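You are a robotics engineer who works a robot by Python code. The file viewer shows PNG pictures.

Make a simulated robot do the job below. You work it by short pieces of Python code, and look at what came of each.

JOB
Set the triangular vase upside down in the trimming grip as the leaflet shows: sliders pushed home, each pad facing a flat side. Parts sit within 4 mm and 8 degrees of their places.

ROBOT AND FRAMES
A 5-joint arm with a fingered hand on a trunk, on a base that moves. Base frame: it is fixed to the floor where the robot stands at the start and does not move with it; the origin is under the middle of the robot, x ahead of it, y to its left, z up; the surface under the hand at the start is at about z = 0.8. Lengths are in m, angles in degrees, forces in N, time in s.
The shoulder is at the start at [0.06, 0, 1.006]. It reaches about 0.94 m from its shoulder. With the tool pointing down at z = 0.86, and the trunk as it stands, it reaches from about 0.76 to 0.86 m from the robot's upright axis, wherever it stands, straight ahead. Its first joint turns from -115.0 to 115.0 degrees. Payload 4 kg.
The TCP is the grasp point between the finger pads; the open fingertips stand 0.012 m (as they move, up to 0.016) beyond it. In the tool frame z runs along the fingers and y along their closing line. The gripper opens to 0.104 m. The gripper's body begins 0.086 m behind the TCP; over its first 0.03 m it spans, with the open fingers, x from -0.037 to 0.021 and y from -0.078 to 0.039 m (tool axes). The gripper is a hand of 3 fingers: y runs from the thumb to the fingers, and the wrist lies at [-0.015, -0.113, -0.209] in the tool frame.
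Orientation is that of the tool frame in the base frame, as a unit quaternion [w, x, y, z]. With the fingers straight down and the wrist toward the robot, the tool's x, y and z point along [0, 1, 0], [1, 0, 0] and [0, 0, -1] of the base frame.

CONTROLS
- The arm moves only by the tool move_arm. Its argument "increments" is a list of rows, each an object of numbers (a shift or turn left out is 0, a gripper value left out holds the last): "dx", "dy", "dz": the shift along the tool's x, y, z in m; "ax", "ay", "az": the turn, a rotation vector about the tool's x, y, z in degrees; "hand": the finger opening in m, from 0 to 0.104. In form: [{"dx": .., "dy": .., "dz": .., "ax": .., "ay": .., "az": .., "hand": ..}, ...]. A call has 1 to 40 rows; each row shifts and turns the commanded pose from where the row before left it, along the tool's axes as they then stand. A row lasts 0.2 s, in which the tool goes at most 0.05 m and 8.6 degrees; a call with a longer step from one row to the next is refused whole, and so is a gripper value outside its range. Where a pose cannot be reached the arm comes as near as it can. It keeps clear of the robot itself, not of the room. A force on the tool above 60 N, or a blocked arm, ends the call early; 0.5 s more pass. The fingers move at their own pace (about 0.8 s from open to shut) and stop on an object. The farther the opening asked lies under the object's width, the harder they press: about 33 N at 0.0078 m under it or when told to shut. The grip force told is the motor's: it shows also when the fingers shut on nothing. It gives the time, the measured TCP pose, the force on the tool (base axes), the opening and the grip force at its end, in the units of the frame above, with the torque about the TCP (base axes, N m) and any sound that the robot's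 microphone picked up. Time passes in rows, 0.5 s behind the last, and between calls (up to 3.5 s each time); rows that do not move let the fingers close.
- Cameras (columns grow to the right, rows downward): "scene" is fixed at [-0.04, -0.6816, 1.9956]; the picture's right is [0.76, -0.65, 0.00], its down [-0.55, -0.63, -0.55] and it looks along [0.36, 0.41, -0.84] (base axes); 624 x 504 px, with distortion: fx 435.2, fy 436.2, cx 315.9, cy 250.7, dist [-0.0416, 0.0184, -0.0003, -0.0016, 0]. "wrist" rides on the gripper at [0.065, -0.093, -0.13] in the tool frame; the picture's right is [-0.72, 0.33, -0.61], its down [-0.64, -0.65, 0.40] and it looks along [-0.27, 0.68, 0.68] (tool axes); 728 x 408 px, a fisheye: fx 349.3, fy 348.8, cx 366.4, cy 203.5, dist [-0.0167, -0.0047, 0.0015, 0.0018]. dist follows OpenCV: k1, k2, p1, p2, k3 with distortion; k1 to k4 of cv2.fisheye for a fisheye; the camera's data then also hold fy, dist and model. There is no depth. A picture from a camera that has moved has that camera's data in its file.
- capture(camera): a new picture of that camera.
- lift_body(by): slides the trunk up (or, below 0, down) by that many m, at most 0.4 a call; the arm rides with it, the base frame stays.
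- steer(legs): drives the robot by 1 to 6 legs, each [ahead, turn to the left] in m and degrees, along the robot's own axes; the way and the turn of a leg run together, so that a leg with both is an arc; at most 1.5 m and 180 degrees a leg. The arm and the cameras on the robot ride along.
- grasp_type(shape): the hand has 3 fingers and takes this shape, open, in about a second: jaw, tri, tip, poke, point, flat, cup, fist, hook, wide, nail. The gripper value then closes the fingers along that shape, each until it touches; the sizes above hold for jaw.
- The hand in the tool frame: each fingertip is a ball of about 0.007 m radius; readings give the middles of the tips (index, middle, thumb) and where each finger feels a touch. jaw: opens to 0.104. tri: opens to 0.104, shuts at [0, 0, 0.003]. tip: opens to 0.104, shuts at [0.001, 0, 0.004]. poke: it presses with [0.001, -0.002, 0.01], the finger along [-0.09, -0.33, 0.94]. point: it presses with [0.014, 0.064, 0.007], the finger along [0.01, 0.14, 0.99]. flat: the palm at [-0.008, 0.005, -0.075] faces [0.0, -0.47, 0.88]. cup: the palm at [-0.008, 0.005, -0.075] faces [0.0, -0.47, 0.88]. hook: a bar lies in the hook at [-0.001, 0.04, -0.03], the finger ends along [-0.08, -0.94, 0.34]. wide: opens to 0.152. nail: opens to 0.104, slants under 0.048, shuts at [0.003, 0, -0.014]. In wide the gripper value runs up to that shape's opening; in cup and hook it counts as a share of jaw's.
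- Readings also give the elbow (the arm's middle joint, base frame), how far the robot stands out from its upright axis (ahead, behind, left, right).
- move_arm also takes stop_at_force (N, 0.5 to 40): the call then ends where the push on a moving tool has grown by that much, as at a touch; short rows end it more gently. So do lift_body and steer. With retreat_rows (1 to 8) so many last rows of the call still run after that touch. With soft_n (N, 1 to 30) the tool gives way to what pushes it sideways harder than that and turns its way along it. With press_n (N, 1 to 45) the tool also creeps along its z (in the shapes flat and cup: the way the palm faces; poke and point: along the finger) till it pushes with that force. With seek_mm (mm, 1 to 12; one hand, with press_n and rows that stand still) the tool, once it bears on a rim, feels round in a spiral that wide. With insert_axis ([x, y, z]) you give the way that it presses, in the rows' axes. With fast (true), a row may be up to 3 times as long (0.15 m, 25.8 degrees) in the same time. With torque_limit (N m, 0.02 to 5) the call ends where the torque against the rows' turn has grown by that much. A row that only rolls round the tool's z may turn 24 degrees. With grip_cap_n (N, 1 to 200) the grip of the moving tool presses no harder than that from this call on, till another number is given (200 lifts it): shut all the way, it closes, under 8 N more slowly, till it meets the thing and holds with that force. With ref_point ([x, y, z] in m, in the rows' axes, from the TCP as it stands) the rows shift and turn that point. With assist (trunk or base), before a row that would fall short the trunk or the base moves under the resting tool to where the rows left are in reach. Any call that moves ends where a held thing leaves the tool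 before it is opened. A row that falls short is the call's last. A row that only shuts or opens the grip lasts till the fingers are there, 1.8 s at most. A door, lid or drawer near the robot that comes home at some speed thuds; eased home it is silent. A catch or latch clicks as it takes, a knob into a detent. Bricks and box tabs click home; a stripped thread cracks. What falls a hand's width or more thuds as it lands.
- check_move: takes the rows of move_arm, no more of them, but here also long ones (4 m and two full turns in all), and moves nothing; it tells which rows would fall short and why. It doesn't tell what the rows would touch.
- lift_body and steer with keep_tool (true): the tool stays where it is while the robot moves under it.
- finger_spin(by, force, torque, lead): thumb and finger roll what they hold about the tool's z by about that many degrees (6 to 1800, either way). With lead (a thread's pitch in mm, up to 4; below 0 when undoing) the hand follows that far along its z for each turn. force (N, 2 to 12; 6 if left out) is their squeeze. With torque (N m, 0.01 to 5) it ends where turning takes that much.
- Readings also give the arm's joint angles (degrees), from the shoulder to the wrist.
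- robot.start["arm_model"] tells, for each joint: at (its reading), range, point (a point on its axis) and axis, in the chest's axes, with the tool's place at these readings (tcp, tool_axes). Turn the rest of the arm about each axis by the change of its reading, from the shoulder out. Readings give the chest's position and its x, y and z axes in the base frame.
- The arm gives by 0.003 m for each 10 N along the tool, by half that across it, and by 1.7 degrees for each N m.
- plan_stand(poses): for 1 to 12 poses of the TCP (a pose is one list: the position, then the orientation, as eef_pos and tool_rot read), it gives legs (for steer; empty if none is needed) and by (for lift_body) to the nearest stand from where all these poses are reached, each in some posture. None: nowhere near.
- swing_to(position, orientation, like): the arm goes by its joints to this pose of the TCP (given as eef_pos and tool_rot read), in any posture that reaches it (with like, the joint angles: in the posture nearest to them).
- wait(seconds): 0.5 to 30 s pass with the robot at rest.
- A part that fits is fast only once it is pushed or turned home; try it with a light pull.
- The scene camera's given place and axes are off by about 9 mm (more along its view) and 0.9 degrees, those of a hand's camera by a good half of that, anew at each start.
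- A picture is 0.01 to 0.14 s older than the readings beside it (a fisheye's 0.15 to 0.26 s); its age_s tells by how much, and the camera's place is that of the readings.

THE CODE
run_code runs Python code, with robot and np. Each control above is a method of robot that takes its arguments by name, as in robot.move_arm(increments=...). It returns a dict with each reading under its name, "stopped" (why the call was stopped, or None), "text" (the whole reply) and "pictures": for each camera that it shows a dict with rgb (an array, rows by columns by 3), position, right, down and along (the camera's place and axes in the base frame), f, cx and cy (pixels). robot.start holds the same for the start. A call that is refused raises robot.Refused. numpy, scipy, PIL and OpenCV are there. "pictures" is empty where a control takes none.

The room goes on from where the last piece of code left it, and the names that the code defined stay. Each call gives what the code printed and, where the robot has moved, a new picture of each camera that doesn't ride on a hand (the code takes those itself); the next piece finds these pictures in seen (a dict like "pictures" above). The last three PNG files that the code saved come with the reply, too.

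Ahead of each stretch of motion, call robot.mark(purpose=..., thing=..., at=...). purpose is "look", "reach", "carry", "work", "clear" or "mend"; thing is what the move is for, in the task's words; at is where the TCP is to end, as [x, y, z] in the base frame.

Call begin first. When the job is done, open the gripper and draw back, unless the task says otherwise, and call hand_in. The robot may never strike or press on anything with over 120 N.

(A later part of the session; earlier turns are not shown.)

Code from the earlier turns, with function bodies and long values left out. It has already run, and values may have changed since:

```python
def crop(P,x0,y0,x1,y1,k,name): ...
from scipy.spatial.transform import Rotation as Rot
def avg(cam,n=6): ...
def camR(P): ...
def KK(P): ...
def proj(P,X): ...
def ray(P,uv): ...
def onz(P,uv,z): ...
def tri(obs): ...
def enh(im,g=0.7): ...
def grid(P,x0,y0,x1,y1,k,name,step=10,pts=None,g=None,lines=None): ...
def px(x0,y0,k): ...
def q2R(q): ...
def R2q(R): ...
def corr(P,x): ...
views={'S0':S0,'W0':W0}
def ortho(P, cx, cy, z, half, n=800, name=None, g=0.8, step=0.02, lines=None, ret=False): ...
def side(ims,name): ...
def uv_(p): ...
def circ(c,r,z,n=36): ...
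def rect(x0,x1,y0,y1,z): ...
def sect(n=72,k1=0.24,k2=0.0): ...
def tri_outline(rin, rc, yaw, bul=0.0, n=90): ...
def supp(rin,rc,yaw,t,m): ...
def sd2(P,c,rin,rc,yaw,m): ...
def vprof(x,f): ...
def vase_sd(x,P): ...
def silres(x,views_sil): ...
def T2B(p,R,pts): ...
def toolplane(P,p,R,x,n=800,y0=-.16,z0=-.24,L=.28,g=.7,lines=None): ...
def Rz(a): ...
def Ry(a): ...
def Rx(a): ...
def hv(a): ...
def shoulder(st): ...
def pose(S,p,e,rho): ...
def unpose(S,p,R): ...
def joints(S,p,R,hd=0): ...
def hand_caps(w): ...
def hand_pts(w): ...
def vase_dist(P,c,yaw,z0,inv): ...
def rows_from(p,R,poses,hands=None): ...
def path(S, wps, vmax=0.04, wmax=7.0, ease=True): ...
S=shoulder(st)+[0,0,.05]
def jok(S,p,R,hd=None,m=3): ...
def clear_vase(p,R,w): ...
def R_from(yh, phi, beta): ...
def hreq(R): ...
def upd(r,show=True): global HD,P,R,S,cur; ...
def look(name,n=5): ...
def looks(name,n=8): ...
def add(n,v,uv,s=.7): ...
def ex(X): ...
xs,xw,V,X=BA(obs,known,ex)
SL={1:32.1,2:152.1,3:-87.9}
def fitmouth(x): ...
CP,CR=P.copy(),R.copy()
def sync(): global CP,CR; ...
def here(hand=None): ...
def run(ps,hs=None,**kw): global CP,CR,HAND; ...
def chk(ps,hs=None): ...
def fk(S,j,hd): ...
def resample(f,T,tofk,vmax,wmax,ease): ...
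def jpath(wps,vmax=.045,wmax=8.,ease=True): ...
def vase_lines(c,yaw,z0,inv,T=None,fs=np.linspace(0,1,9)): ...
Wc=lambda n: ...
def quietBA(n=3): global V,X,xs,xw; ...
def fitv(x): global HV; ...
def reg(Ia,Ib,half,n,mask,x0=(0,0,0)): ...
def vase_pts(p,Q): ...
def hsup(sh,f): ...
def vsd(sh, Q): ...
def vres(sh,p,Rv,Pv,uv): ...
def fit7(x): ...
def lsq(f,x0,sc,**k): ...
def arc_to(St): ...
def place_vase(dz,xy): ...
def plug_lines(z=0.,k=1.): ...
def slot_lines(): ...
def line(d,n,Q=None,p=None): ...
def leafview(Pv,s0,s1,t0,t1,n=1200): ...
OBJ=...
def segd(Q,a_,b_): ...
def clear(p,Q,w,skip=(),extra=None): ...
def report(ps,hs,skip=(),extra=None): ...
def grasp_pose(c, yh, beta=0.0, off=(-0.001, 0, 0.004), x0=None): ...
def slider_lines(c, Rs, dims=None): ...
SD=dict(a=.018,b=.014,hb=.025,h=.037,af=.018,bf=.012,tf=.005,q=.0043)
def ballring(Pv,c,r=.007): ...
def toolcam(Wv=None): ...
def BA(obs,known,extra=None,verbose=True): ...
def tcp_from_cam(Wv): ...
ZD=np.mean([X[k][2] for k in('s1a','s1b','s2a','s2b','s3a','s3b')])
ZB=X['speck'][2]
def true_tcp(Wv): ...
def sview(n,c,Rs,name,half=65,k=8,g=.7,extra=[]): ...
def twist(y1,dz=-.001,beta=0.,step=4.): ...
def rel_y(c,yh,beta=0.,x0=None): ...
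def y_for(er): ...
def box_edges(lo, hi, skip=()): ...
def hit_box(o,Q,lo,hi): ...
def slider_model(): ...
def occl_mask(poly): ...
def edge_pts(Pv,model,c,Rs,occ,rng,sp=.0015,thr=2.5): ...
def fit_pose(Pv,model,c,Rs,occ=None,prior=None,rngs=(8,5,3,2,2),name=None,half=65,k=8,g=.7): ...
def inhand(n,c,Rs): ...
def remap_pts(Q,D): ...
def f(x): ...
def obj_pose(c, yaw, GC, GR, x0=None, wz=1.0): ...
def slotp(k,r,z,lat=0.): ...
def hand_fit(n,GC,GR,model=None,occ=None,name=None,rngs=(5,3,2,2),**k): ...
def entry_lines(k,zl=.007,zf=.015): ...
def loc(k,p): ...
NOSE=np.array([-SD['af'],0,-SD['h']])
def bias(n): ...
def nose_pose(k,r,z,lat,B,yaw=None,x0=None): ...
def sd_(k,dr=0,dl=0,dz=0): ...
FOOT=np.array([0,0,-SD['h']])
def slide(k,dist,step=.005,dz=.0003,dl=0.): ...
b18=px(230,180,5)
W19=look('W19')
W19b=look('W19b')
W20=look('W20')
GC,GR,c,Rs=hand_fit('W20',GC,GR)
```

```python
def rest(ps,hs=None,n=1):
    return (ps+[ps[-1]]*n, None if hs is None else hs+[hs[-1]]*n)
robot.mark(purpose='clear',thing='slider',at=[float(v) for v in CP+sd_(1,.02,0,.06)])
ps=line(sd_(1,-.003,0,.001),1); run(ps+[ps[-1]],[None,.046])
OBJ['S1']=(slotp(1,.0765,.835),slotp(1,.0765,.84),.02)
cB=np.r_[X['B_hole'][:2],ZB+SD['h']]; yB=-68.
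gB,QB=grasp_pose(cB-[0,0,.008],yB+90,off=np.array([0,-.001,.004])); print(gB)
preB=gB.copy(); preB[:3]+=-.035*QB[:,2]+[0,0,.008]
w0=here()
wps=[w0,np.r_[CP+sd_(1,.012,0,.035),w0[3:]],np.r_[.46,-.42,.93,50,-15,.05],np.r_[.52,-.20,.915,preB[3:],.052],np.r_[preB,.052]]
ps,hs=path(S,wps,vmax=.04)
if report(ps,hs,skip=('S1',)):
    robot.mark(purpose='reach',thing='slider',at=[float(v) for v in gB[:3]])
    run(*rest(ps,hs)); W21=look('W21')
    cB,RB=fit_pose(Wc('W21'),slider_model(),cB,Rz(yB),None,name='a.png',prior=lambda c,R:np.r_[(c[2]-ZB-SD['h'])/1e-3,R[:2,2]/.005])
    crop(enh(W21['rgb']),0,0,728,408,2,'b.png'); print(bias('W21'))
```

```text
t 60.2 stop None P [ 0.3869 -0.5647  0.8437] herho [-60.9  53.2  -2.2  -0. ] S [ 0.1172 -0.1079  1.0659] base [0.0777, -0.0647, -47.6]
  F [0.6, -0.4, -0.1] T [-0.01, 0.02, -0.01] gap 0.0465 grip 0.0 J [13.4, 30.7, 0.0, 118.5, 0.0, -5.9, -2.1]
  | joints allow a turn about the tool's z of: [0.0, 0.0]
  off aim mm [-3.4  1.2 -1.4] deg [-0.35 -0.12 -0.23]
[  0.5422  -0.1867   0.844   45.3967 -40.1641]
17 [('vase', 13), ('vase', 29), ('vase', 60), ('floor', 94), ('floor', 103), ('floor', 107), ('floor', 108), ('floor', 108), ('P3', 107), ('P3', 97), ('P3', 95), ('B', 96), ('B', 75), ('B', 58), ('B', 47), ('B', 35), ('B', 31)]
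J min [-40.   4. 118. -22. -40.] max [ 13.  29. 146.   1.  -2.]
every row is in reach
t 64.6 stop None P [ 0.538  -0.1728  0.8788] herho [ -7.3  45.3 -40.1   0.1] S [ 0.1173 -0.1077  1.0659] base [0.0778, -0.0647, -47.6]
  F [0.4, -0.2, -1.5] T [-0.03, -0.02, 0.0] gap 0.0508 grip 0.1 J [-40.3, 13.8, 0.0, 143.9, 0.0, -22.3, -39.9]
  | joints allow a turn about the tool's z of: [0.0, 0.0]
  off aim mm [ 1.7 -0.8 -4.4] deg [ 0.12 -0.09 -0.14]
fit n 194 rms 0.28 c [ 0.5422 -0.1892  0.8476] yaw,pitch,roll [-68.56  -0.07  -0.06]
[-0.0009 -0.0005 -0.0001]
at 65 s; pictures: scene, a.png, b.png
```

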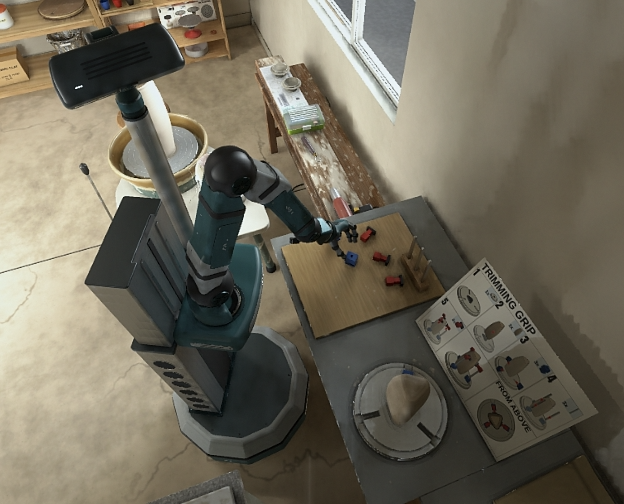

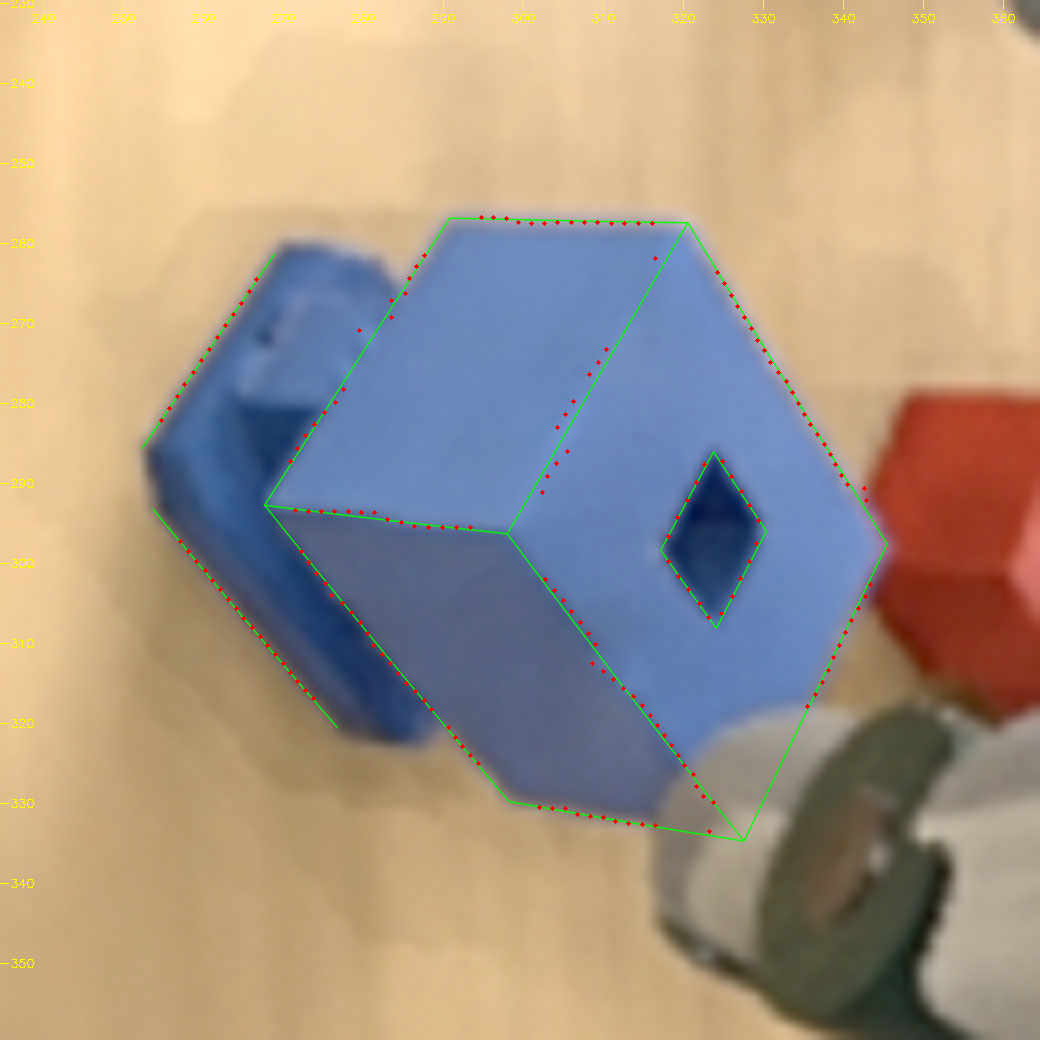

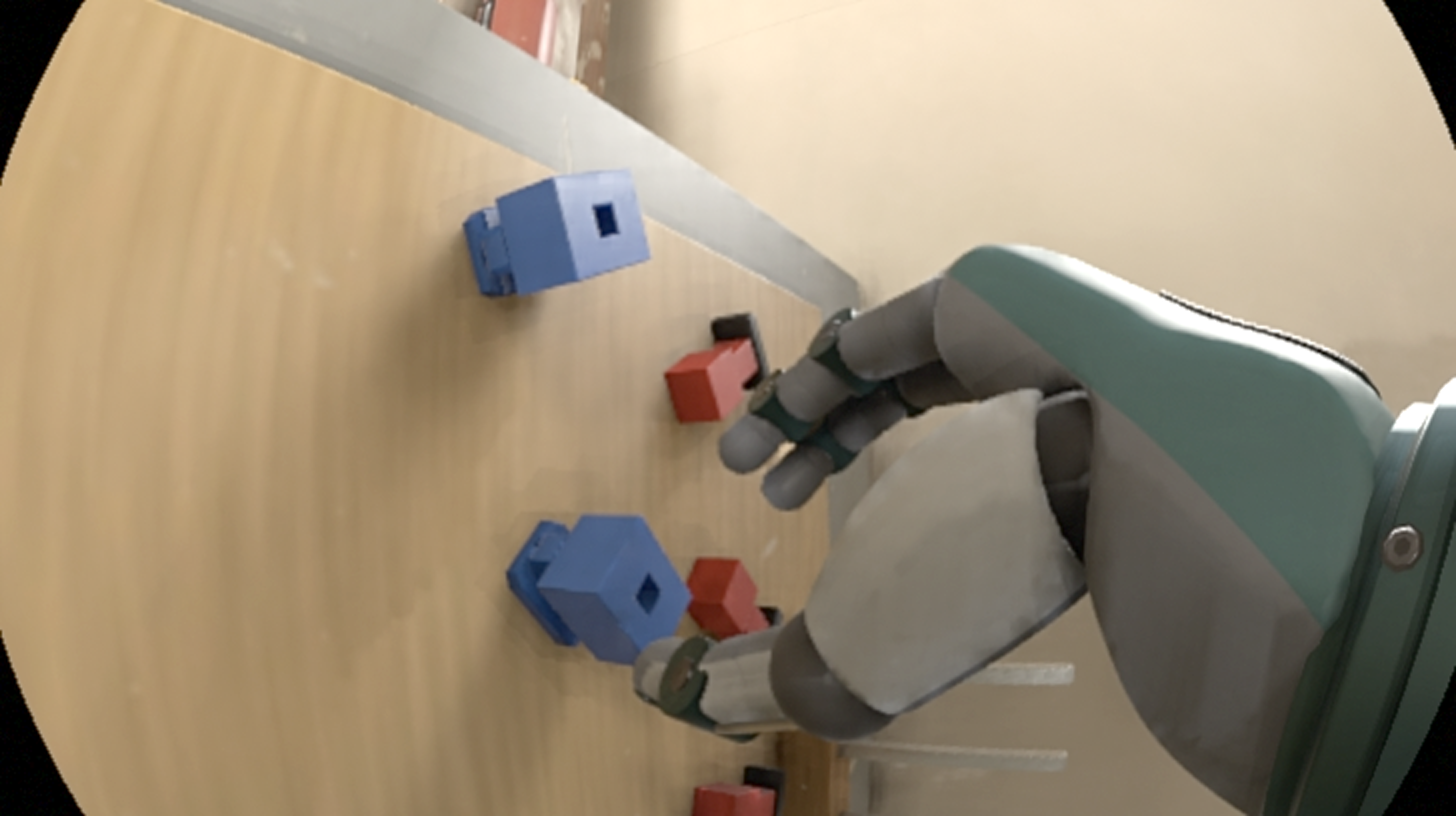

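```python
yB=Rot.from_matrix(RB).as_euler('ZYX',degrees=True)[0]
OFF=np.array([0,-.0015,.004])
Bq=bias('W21')
gB,QB=grasp_pose(cB-[0,0,.008]+Bq+[0,0,.0008],yB+90,off=OFF); print(gB,joints(S,gB[:3],QB,HD)[0])
er2,dy2=rel_y(slotp(2,.11,.845),SL[2]+90-360,x0=[40,40]); print(er2,dy2)
for yy in(20,0,-20,-40,-50):
    g,Q=grasp_pose(cB-[0,0,.008],yy,off=OFF); print(yy,g[3:],joints(S,g[:3],Q,HD)[0],clear(g[:3],Q,.028,('B',)))
for r in (.14,.11,.0765):
    g,Q=grasp_pose(slotp(2,r,.845),SL[2]-270,off=OFF,x0=[40,40]); print(r,g[3:],joints(S,g[:3],Q,HD)[0],clear(g[:3],Q,.028))
```

```text
[  0.542   -0.1875   0.8439  45.6213 -39.6267] [-38.4189  21.4378 142.3703 -28.1834 -39.6267]
[41.8001 47.6426] -36.16296699490704
20 [ 46.3747 -37.7445] [-38.3303  21.4717 141.7201 -26.8137 -37.7445] ('floor', 19)
0 [ 52.1082 -14.4446] [-36.105   20.8696 137.8705 -16.6285 -14.4446] ('floor', 21)
-20 [52.7219  8.0897] [-34.0483  21.006  138.2553 -16.5361   8.0897] ('floor', 21)
-40 [48.4945 31.6133] [-32.3431  22.0797 142.4771 -26.0589  31.6133] ('floor', 18)
-50 [43.3783 44.5969] [-31.7014  24.5252 146.0402 -37.1836  44.5969] ('floor', 16)
0.14 [44.0185 43.2663] [ 37.118   23.626  144.1336 -33.7377  43.2663] ('floor', 22)
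0.11 [41.8001 47.6426] [ 34.137   26.1167 142.0423 -36.3555  47.6426] ('floor', 6)
0.0765 [38.9931 52.4069] [ 31.0475  29.1598 139.4369 -39.6001  52.4069] ('floor', 0)
at 65 s; pictures: none, as the robot has not moved
```

```python
ps,hs=path(S,[here(),np.r_[gB,.044]],vmax=.02)
run(ps,hs)
run([(CP,CR)]*2,[.015,.015],grip_cap_n=3); print(cur['fingertips'])
W22=look('W22'); GC,GR,c,Rs=hand_fit('W22',*inhand('W22',cB,RB),name='a.png',rngs=(8,5,3,2,2))
p_,Q_=tcp_from_cam(W22); print('tips on slider',(T2B(p_,Q_,cur['fingertips'])-c)@Rs)
```

```text
t 66.0 stop None P [ 0.54   -0.1881  0.8468] herho [ -9.4  45.9 -40.    0.3] S [ 0.1173 -0.1078  1.0659] base [0.0778, -0.0647, -47.6]
  F [-1.1, 0.4, 0.0] T [-0.03, 0.01, 0.03] gap 0.0441 grip 0.1 J [-38.3, 20.9, 0.0, 142.7, 0.0, -27.8, -39.9]
  | joints allow a turn about the tool's z of: [0.0, 0.0]
  off aim mm [-2.  -0.6  2.9] deg [-0.03  0.25  0.27]
t 67.0 stop None P [ 0.5399 -0.1881  0.8466] herho [ -9.4  45.9 -40.1   0.3] S [ 0.1173 -0.1078  1.0659] base [0.0778, -0.0647, -47.6]
  F [-0.3, 0.0, 0.1] T [0.01, 0.04, 0.0] gap 0.0261 grip 3.1 J [-38.3, 20.9, 0.0, 142.8, 0.0, -27.8, -39.9]
  | mean force: [-0.05, 0.01, -0.18]
  | touch: [[0.0059, 0.0139, 0.0039], [-0.0111, 0.0131, 0.0049], [-0.0001, -0.0136, 0.0031]]
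  | joints allow a turn about the tool's z of: [0.0, 0.0]
  off aim mm [-2.1 -0.6  2.7] deg [-0.03  0.25  0.27]
[[0.0068, 0.0193, 0.0043], [-0.0108, 0.0198, 0.0046], [-0.0003, -0.0206, 0.0028]]
fit n 156 rms 0.26 c [ 0.5408 -0.1906  0.8489] yaw,pitch,roll [-67.32   0.5   -0.18]
in hand [-0.0035 -0.0008 -0.0023]
tips on slider [[-0.0058  0.0202 -0.0106]
 [ 0.01    0.0204 -0.0029]
 [-0.0009 -0.0198 -0.0059]]
at 67 s; pictures: scene, a.png
```

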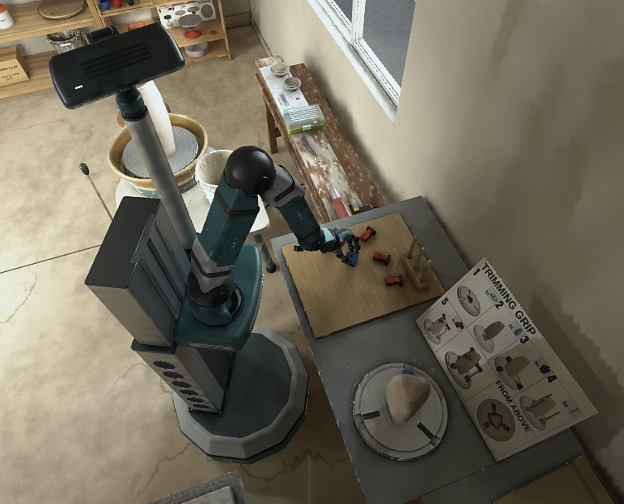

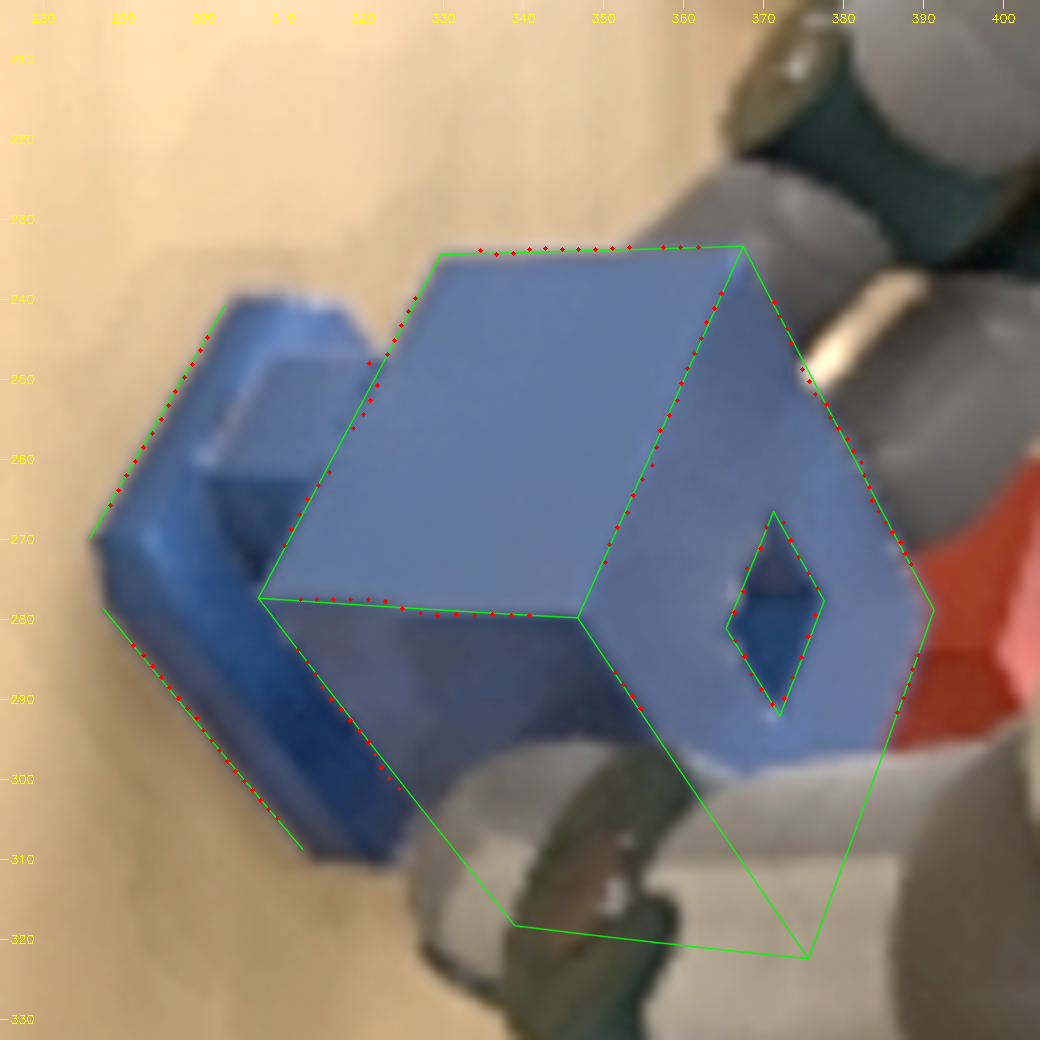

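```python
def twist(y1,dz=-.001,beta=0.,step=4.,dxy=(0,0)):
    c0=CP+CR@OFF; y0=np.degrees(np.arctan2(CR[1,1],CR[0,1])); y0=y1+(y0-y1+180)%360-180; h,e,rho,_=unpose(S,CP,CR)
    b0=np.degrees(np.arcsin(-CR[2,1])); n=max(2,int(np.ceil(abs(y1-y0)/step))); x=[e,rho]; out=[]
    for k in range(1,n+1):
        g,Q=grasp_pose(c0+[dxy[0]*k/n,dxy[1]*k/n,dz*min(1,.4+.6*k/n)],y0+(y1-y0)*k/n,b0+(beta-b0)*k/n,OFF,x); x=g[3:]; out.append((g[:3],Q))
    return out
def y_for(er,dxy=(0,0)):
    c0=CP+CR@OFF+[dxy[0],dxy[1],0]; p=c0.copy()
    for i in range(4): Q,h=pose(S,p,*er); p=c0-Q@OFF
    return np.degrees(np.arctan2(Q[1,1],Q[0,1]))
robot.mark(purpose='carry',thing='slider',at=[float(v) for v in slotp(2,.0765,.85)])
dxy=.018*hv(-8)[:2]; y1=y_for(er2,dxy)-1.2; print(y1)
ps=twist(y1,dz=-.0025,dxy=dxy,step=4.5)
if report(ps,[.028]*len(ps),skip=('B',)):
    run(*rest(ps)); print(cur['fingertips'])
    W23=look('W23'); p_,Q_=tcp_from_cam(W23)
    pin=T2B(p_,Q_,[OFF])[0]
    GC,GR,c,Rs=hand_fit('W23',*inhand('W23',np.r_[pin[:2],ZB+SD['h']],Rz(y1-90+1)),name='a.png',rngs=(8,5,3,2,2))
    print('tips on slider',(T2B(p_,Q_,cur['fingertips'])-c)@Rs)
```

```text
-53.13570602576408
17 [('floor', 19), ('floor', 19), ('floor', 20), ('floor', 20), ('floor', 20), ('floor', 20), ('floor', 21), ('floor', 21), ('floor', 20), ('floor', 19), ('floor', 19), ('floor', 18), ('floor', 17), ('floor', 16), ('floor', 15), ('floor', 15), ('floor', 14)]
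J min [-38.  21. 136. -41. -34.] max [-32.  28. 144. -15.  49.]
every row is in reach
t 71.1 stop None P [ 0.5573 -0.1955  0.8433] herho [-15.9  40.7  49.3  -0.1] S [ 0.1172 -0.1077  1.066 ] base [0.0778, -0.0647, -47.6]
  F [-0.1, -0.1, 0.6] T [0.03, 0.01, 0.02] gap 0.0244 grip 3.0 J [-31.6, 27.0, 0.0, 144.6, 0.0, -41.0, 49.3]
  | touch: [[0.0052, 0.013, 0.0041], [-0.0108, 0.0125, 0.0045], [0.0013, -0.0152, 0.0021]]
  | joints allow a turn about the tool's z of: [0.0, 0.0]
  off aim mm [-0.9 -0.7  2.2] deg [-0.1  -0.06 -0.11]
[[0.0068, 0.0193, 0.0043], [-0.0108, 0.0198, 0.0046], [0.0007, -0.0205, 0.0029]]
fit n 92 rms 0.30 c [ 0.5567 -0.1928  0.8508] yaw,pitch,roll [-142.82    5.62    1.37]
in hand [ 0.0043 -0.0015 -0.0059]
tips on slider [[-0.0071  0.0206 -0.008 ]
 [ 0.0081  0.0209 -0.017 ]
 [-0.0013 -0.0192 -0.009 ]]
at 71 s; pictures: scene, a.png
```

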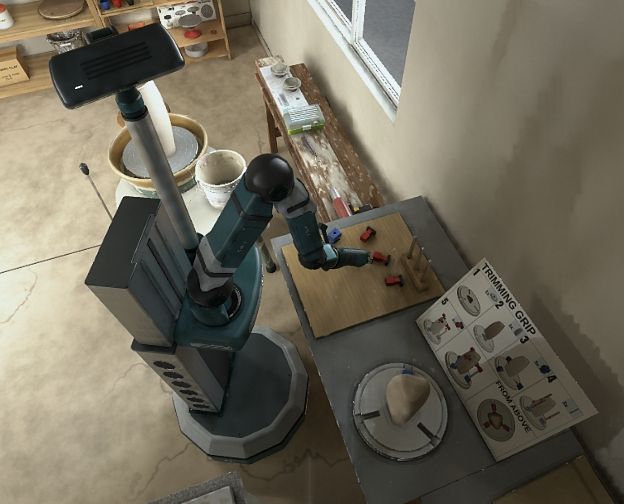

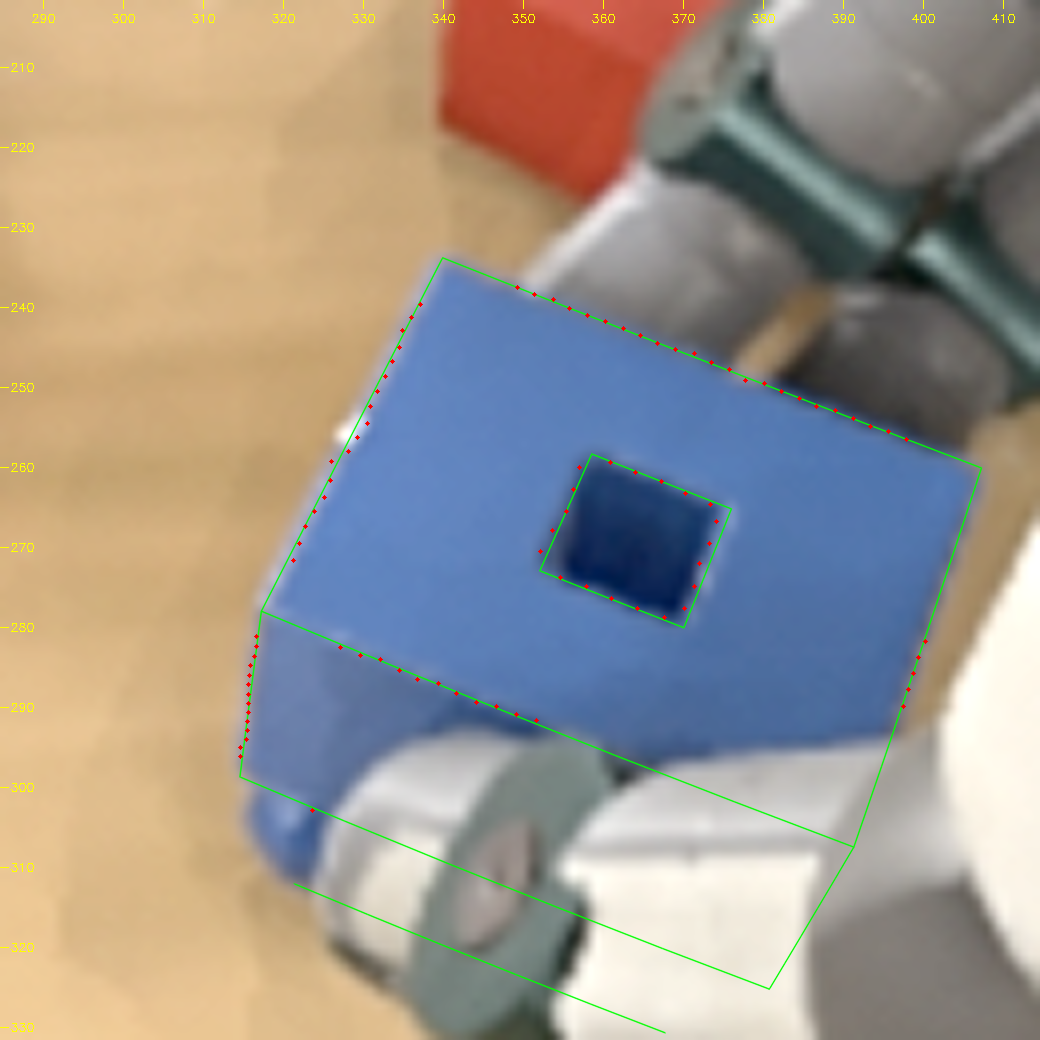

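```python
run([(CP,CR)],[.032]); run([(CP,CR)]*2,[.015,.015],grip_cap_n=12); print(cur['fingertips'])
W24=look('W24'); p_,Q_=tcp_from_cam(W24)
GC,GR,c,Rs=hand_fit('W24',*inhand('W24',np.r_[c[:2],ZB+SD['h']],Rz(-142.5)),name='a.png',rngs=(5,3,2,2))
print('tips on slider',(T2B(p_,Q_,cur['fingertips'])-c)@Rs)
for r in(.135,.12,.1,.0765): print(r,obj_pose(slotp(2,r,.853),SL[2],GC,GR)[2])
```

```text
t 72.4 stop None P [ 0.5574 -0.1956  0.8431] herho [-16.   40.6  49.3   0.1] S [ 0.1173 -0.1078  1.0659] base [0.0778, -0.0647, -47.6]
  F [0.0, 0.0, 0.0] T [-0.01, 0.01, -0.03] gap 0.0326 grip 0.2 J [-31.6, 27.1, 0.0, 144.6, 0.0, -41.1, 49.3]
  | mean force: [-0.02, 0.06, 0.15]
  | joints allow a turn about the tool's z of: [0.0, 0.0]
  off aim mm [-0.8 -0.8  2. ] deg [-0.06 -0.19 -0.08]
t 73.5 stop None P [ 0.5574 -0.1956  0.843 ] herho [-16.   40.6  49.3   0.1] S [ 0.1173 -0.1078  1.0659] base [0.0778, -0.0647, -47.6]
  F [-1.0, -0.2, 0.0] T [0.01, -0.01, -0.01] gap 0.0245 grip 11.9 J [-31.6, 27.1, 0.0, 144.6, 0.0, -41.1, 49.3]
  | mean force: [0.05, -0.11, 0.04]
  | touch: [[0.0055, 0.0129, 0.0037], [-0.0106, 0.0129, 0.0031], [-0.0001, -0.0149, 0.0029]]
  | joints allow a turn about the tool's z of: [0.0, 0.0]
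  off aim mm [-0.8 -0.8  1.9] deg [-0.06 -0.19 -0.08]
[[0.0067, 0.017, 0.0041], [-0.0108, 0.0179, 0.003], [-0.0003, -0.0203, 0.0032]]
fit n 99 rms 0.31 c [ 0.5567 -0.191   0.8505] yaw,pitch,roll [-142.77   -2.69   -0.22]
in hand [ 0.0051 -0.003  -0.0053]
tips on slider [[-0.0069  0.0201 -0.0063]
 [ 0.0076  0.021  -0.0161]
 [-0.0011 -0.0172 -0.0101]]
0.135 [-0.245   2.4899 -3.0121]
0.12 [-0.2148  1.7037 -2.0777]
0.1 [-0.1156  0.7147 -0.8804]
0.0765 [ 0.0734 -0.3641  0.4535]
at 73 s; pictures: scene, a.png
```

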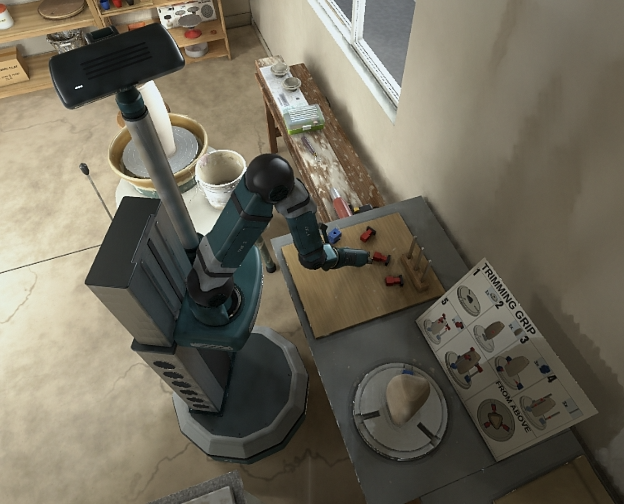

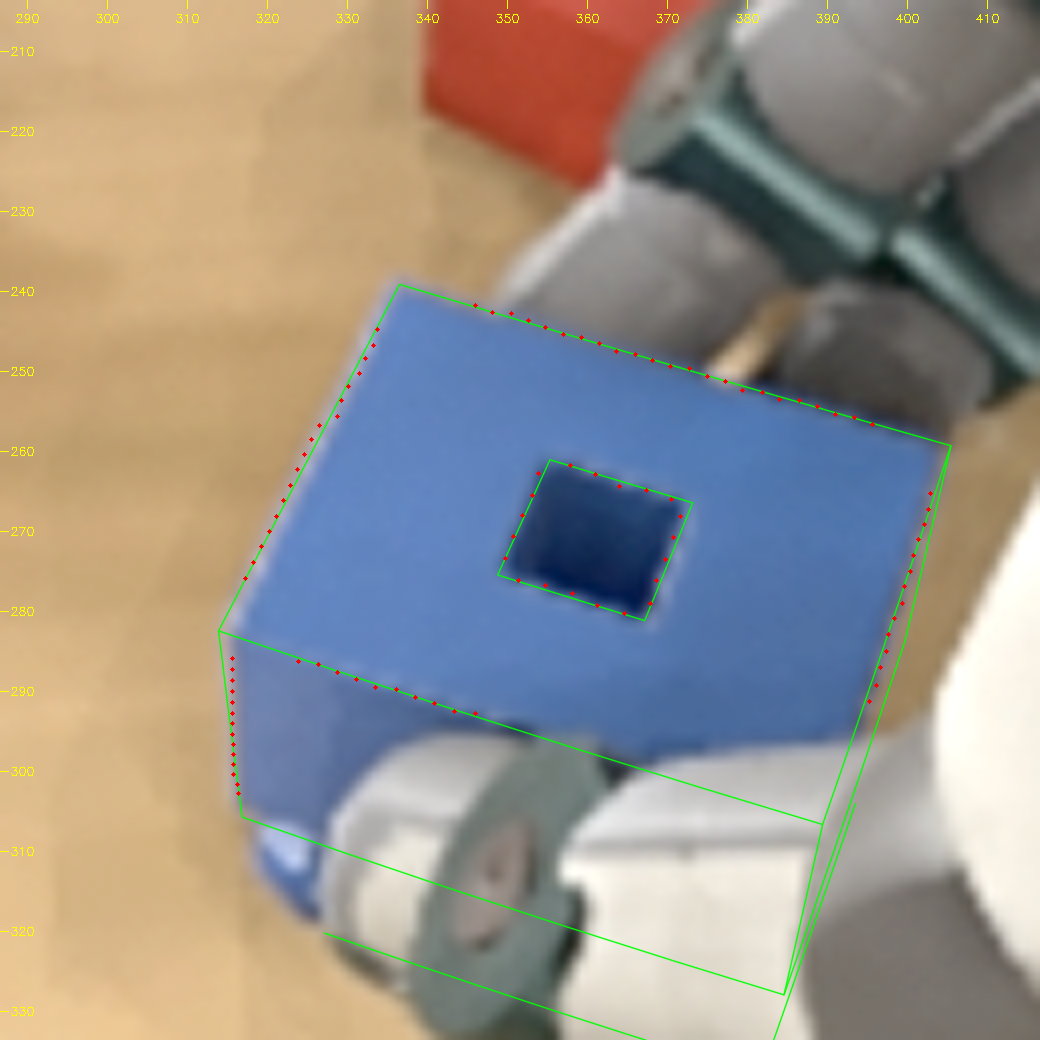

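```python
def tip_prior(n,w,ax=1):
    p_,Q_=tcp_from_cam(views[n]); T=T2B(p_,Q_,views[n]['tips'])
    def pr(c,Rs):
        l=((T-c)@Rs)[:,ax]; return np.array([(l[:2].mean()+l[2])/2-(-.0003*np.sign(l[0]))])/w
    return pr
tp_=tip_prior('W24',3e-4)
GC,GR,c,Rs=hand_fit('W24',GC,GR,rngs=(3,2,2),prior=lambda c,R:np.r_[(c[2]-ZB-SD['h'])/7e-4,R[:2,2]/.002,tp_(c,R)])
print('tips on slider',(T2B(p_,Q_,cur['fingertips'])-c)@Rs)
# use the end that faces the vase as -x
if (GR[:,0]@[1,0,0])>0: GR=GR@Rz(180)
for r in(.135,.12,.1,.0765): print(r,obj_pose(slotp(2,r,.853),SL[2],GC,GR)[2])
OBJ.pop('B')
ESL=(np.array([GC+GR@[sx*.008,0,z] for sx in(-1,1) for z in(-.012,-.026)]),np.full(4,.016))
g2,Q2,_=obj_pose(slotp(2,.146,.875),SL[2],GC,GR); print(g2)
w0=here()
wps=[w0,np.r_[CP+[0,-.003,.035],w0[3:]],np.r_[S[:2]+.475*hv(-42)[:2],.90,w0[3:]],np.r_[S[:2]+.46*hv(-68)[:2],.895,g2[3:],.015],np.r_[g2,.015]]
ps,hs=path(S,wps,vmax=.04)
report(ps,[.028]*len(ps),extra=ESL)
```

```text
fit n 99 rms 0.36 c [ 0.5578 -0.1922  0.8482] yaw,pitch,roll [-141.39    0.      0.02]
in hand [ 0.0038 -0.0014 -0.0034]
tips on slider [[-0.0061  0.0186 -0.0044]
 [ 0.0089  0.0191 -0.0136]
 [-0.001  -0.0188 -0.0078]]
0.135 [-0.0936  0.9292 -1.0535]
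0.12 [-0.0188  0.1465 -0.1672]
0.1 [ 0.1374 -0.8389  0.9653]
0.0765 [ 0.3899 -1.9146  2.2233]
[ 0.1882 -0.5406  0.8701 40.7085 47.2176]
18 [('floor', 6), ('floor', 32), ('floor', 41), ('floor', 45), ('P3', 42), ('floor', 50), ('floor', 51), ('floor', 52), ('floor', 52), ('floor', 52), ('vase', 35), ('vase', 8), ('vase', -12), ('vase', -2), ('vase', 22), ('floor', 14), ('floor', 11), ('floor', 22)]
J min [-32.  16. 141. -39.  47.] max [ 38.  25. 147. -27.  49.]
would fall short: row 18 (row 18: joint 3 at its end (1 is at the shoulder); short by 0.007 m and 1.0 degrees; the last pose is in reach with the trunk moved by 0.05 m; with assist the robot looks for a place from which the rows are in reach)
at 73 s; pictures: scene
```

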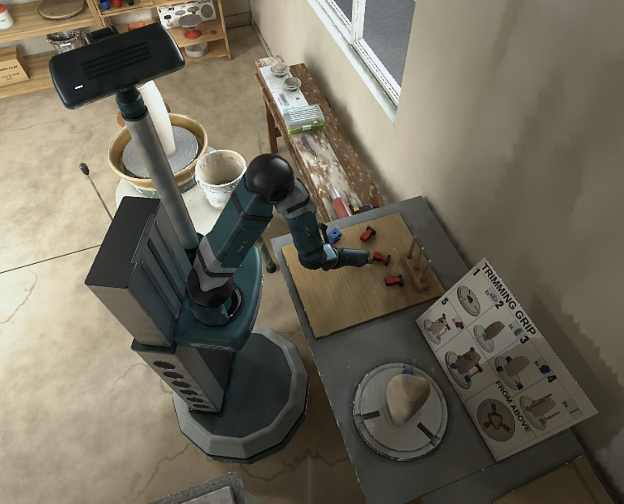

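```python
def lift(by):
    global CP
    upd(robot.lift_body(by=by)); CP=CP+[0,0,by]; print('  vs tracked',P-CP); sync()
lift(.13)
w0=here()
g2,Q2,_=obj_pose(slotp(2,.146,.875),SL[2],GC,GR)
wps=[w0,np.r_[S[:2]+.43*hv(-38)[:2],.93,48,48,.015],np.r_[S[:2]+.405*hv(-62)[:2],.90,47,48,.015],np.r_[S[:2]+.42*hv(-76)[:2],.882,43,47.5,.015],np.r_[g2,.015]]
ps,hs=path(S,wps,vmax=.04)
report(ps,[.028]*len(ps),extra=ESL)
```

```text
t 75.7 stop None P [ 0.5571 -0.1942  0.9731] herho [-15.9  40.6  49.4  -0. ] S [ 0.1177 -0.107   1.1944] base [0.0778, -0.0647, -47.6]
  F [-0.1, -0.6, 0.0] T [-0.01, -0.03, -0.03] gap 0.0231 grip 12.5 J [-31.7, 27.0, 0.0, 144.6, 0.0, -40.9, 49.3]
  | touch: [[0.0056, 0.0133, 0.0039], [-0.0111, 0.0136, 0.003], [0.0001, -0.0155, 0.0029]]
  vs tracked [-0.0011  0.0006  0.002 ]
16 [('P2', 112), ('P2', 107), ('P3', 106), ('P3', 95), ('floor', 93), ('floor', 85), ('floor', 78), ('floor', 71), ('floor', 65), ('floor', 59), ('vase', 50), ('floor', 47), ('floor', 26), ('floor', 19), ('floor', 26), ('floor', 22)]
J min [-30.  27. 139. -57.  47.] max [ 38.  49. 146. -36.  49.]
every row is in reach
at 76 s; pictures: scene
```

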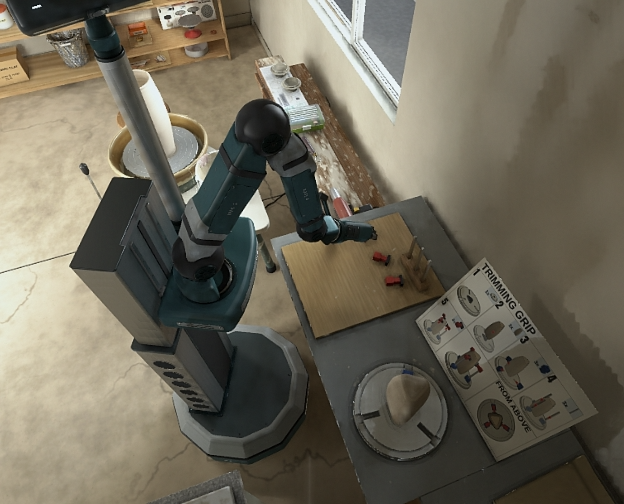

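```python
g2,Q2,_=obj_pose(slotp(2,.148,.857),SL[2],GC,GR)
wps=[w0,np.r_[S[:2]+.43*hv(-38)[:2],.93,48,48,.015],np.r_[S[:2]+.405*hv(-62)[:2],.90,47,48,.015],np.r_[S[:2]+.42*hv(-77)[:2],.88,43,47.5,.015],np.r_[g2[:2]+[-.003,.003],.868,g2[3:],.015],np.r_[g2,.015]]
ps,hs=path(S,wps,vmax=.04)
if report(ps,[.028]*len(ps),extra=ESL):
    run(*rest(ps)); W25=look('W25'); tp_=tip_prior('W25',3e-4)
    GC0,GR0=GC.copy(),GR.copy(); Rq=tcp_from_cam(W25)[1]@GR0
    GC,GR,c,Rs=hand_fit('W25',GC,GR,rngs=(3,2,2),prior=lambda c,R:np.r_[Rot.from_matrix(R@Rq.T).as_rotvec()/.006,tp_(c,R)],name='a.png')
    print('nose',loc(2,c+Rs@NOSE),'centre',loc(2,c))
    grid(Wc('W25'),210,170,410,340,7,'b.png',g=.9,lines=entry_lines(2)+slider_lines(c,Rs)[2:3])
    grid(Wc('W25'),210,170,410,340,7,'c.png',g=.9)
```

```text
16 [('P2', 111), ('P2', 107), ('P3', 104), ('P3', 94), ('floor', 92), ('floor', 84), ('floor', 76), ('floor', 70), ('floor', 64), ('vase', 57), ('vase', 49), ('floor', 44), ('floor', 23), ('floor', 29), ('floor', 17), ('floor', 4)]
J min [-30.  27. 138. -59.  47.] max [ 38.  53. 146. -36.  49.]
every row is in reach
t 80.2 stop None P [ 0.1878 -0.544   0.8529] herho [-85.6  40.8  46.6   0. ] S [ 0.1176 -0.1073  1.1945] base [0.0778, -0.0647, -47.6]
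  F [-0.7, -0.2, -0.6] T [0.03, 0.0, 0.02] gap 0.0235 grip 12.0 J [38.0, 52.3, 0.0, 137.2, 0.0, -58.6, 46.7]
  | touch: [[0.0065, 0.013, 0.0042], [-0.0123, 0.0129, 0.0029], [-0.0004, -0.0155, 0.0032]]
  | joints allow a turn about the tool's z of: [0.0, 0.0]
  off aim mm [ 1.4 -4.3  0.8] deg [0.06 0.32 0.46]
fit n 95 rms 0.44 c [ 0.1906 -0.5427  0.8578] yaw,pitch,roll [150.87  -1.81   1.25]
in hand [ 0.0032 -0.001  -0.0028]
nose [[0.1281 0.0033 0.8196]] centre [[0.1442 0.0021 0.8578]]
at 80 s; pictures: scene, a.png, b.png, c.png
```

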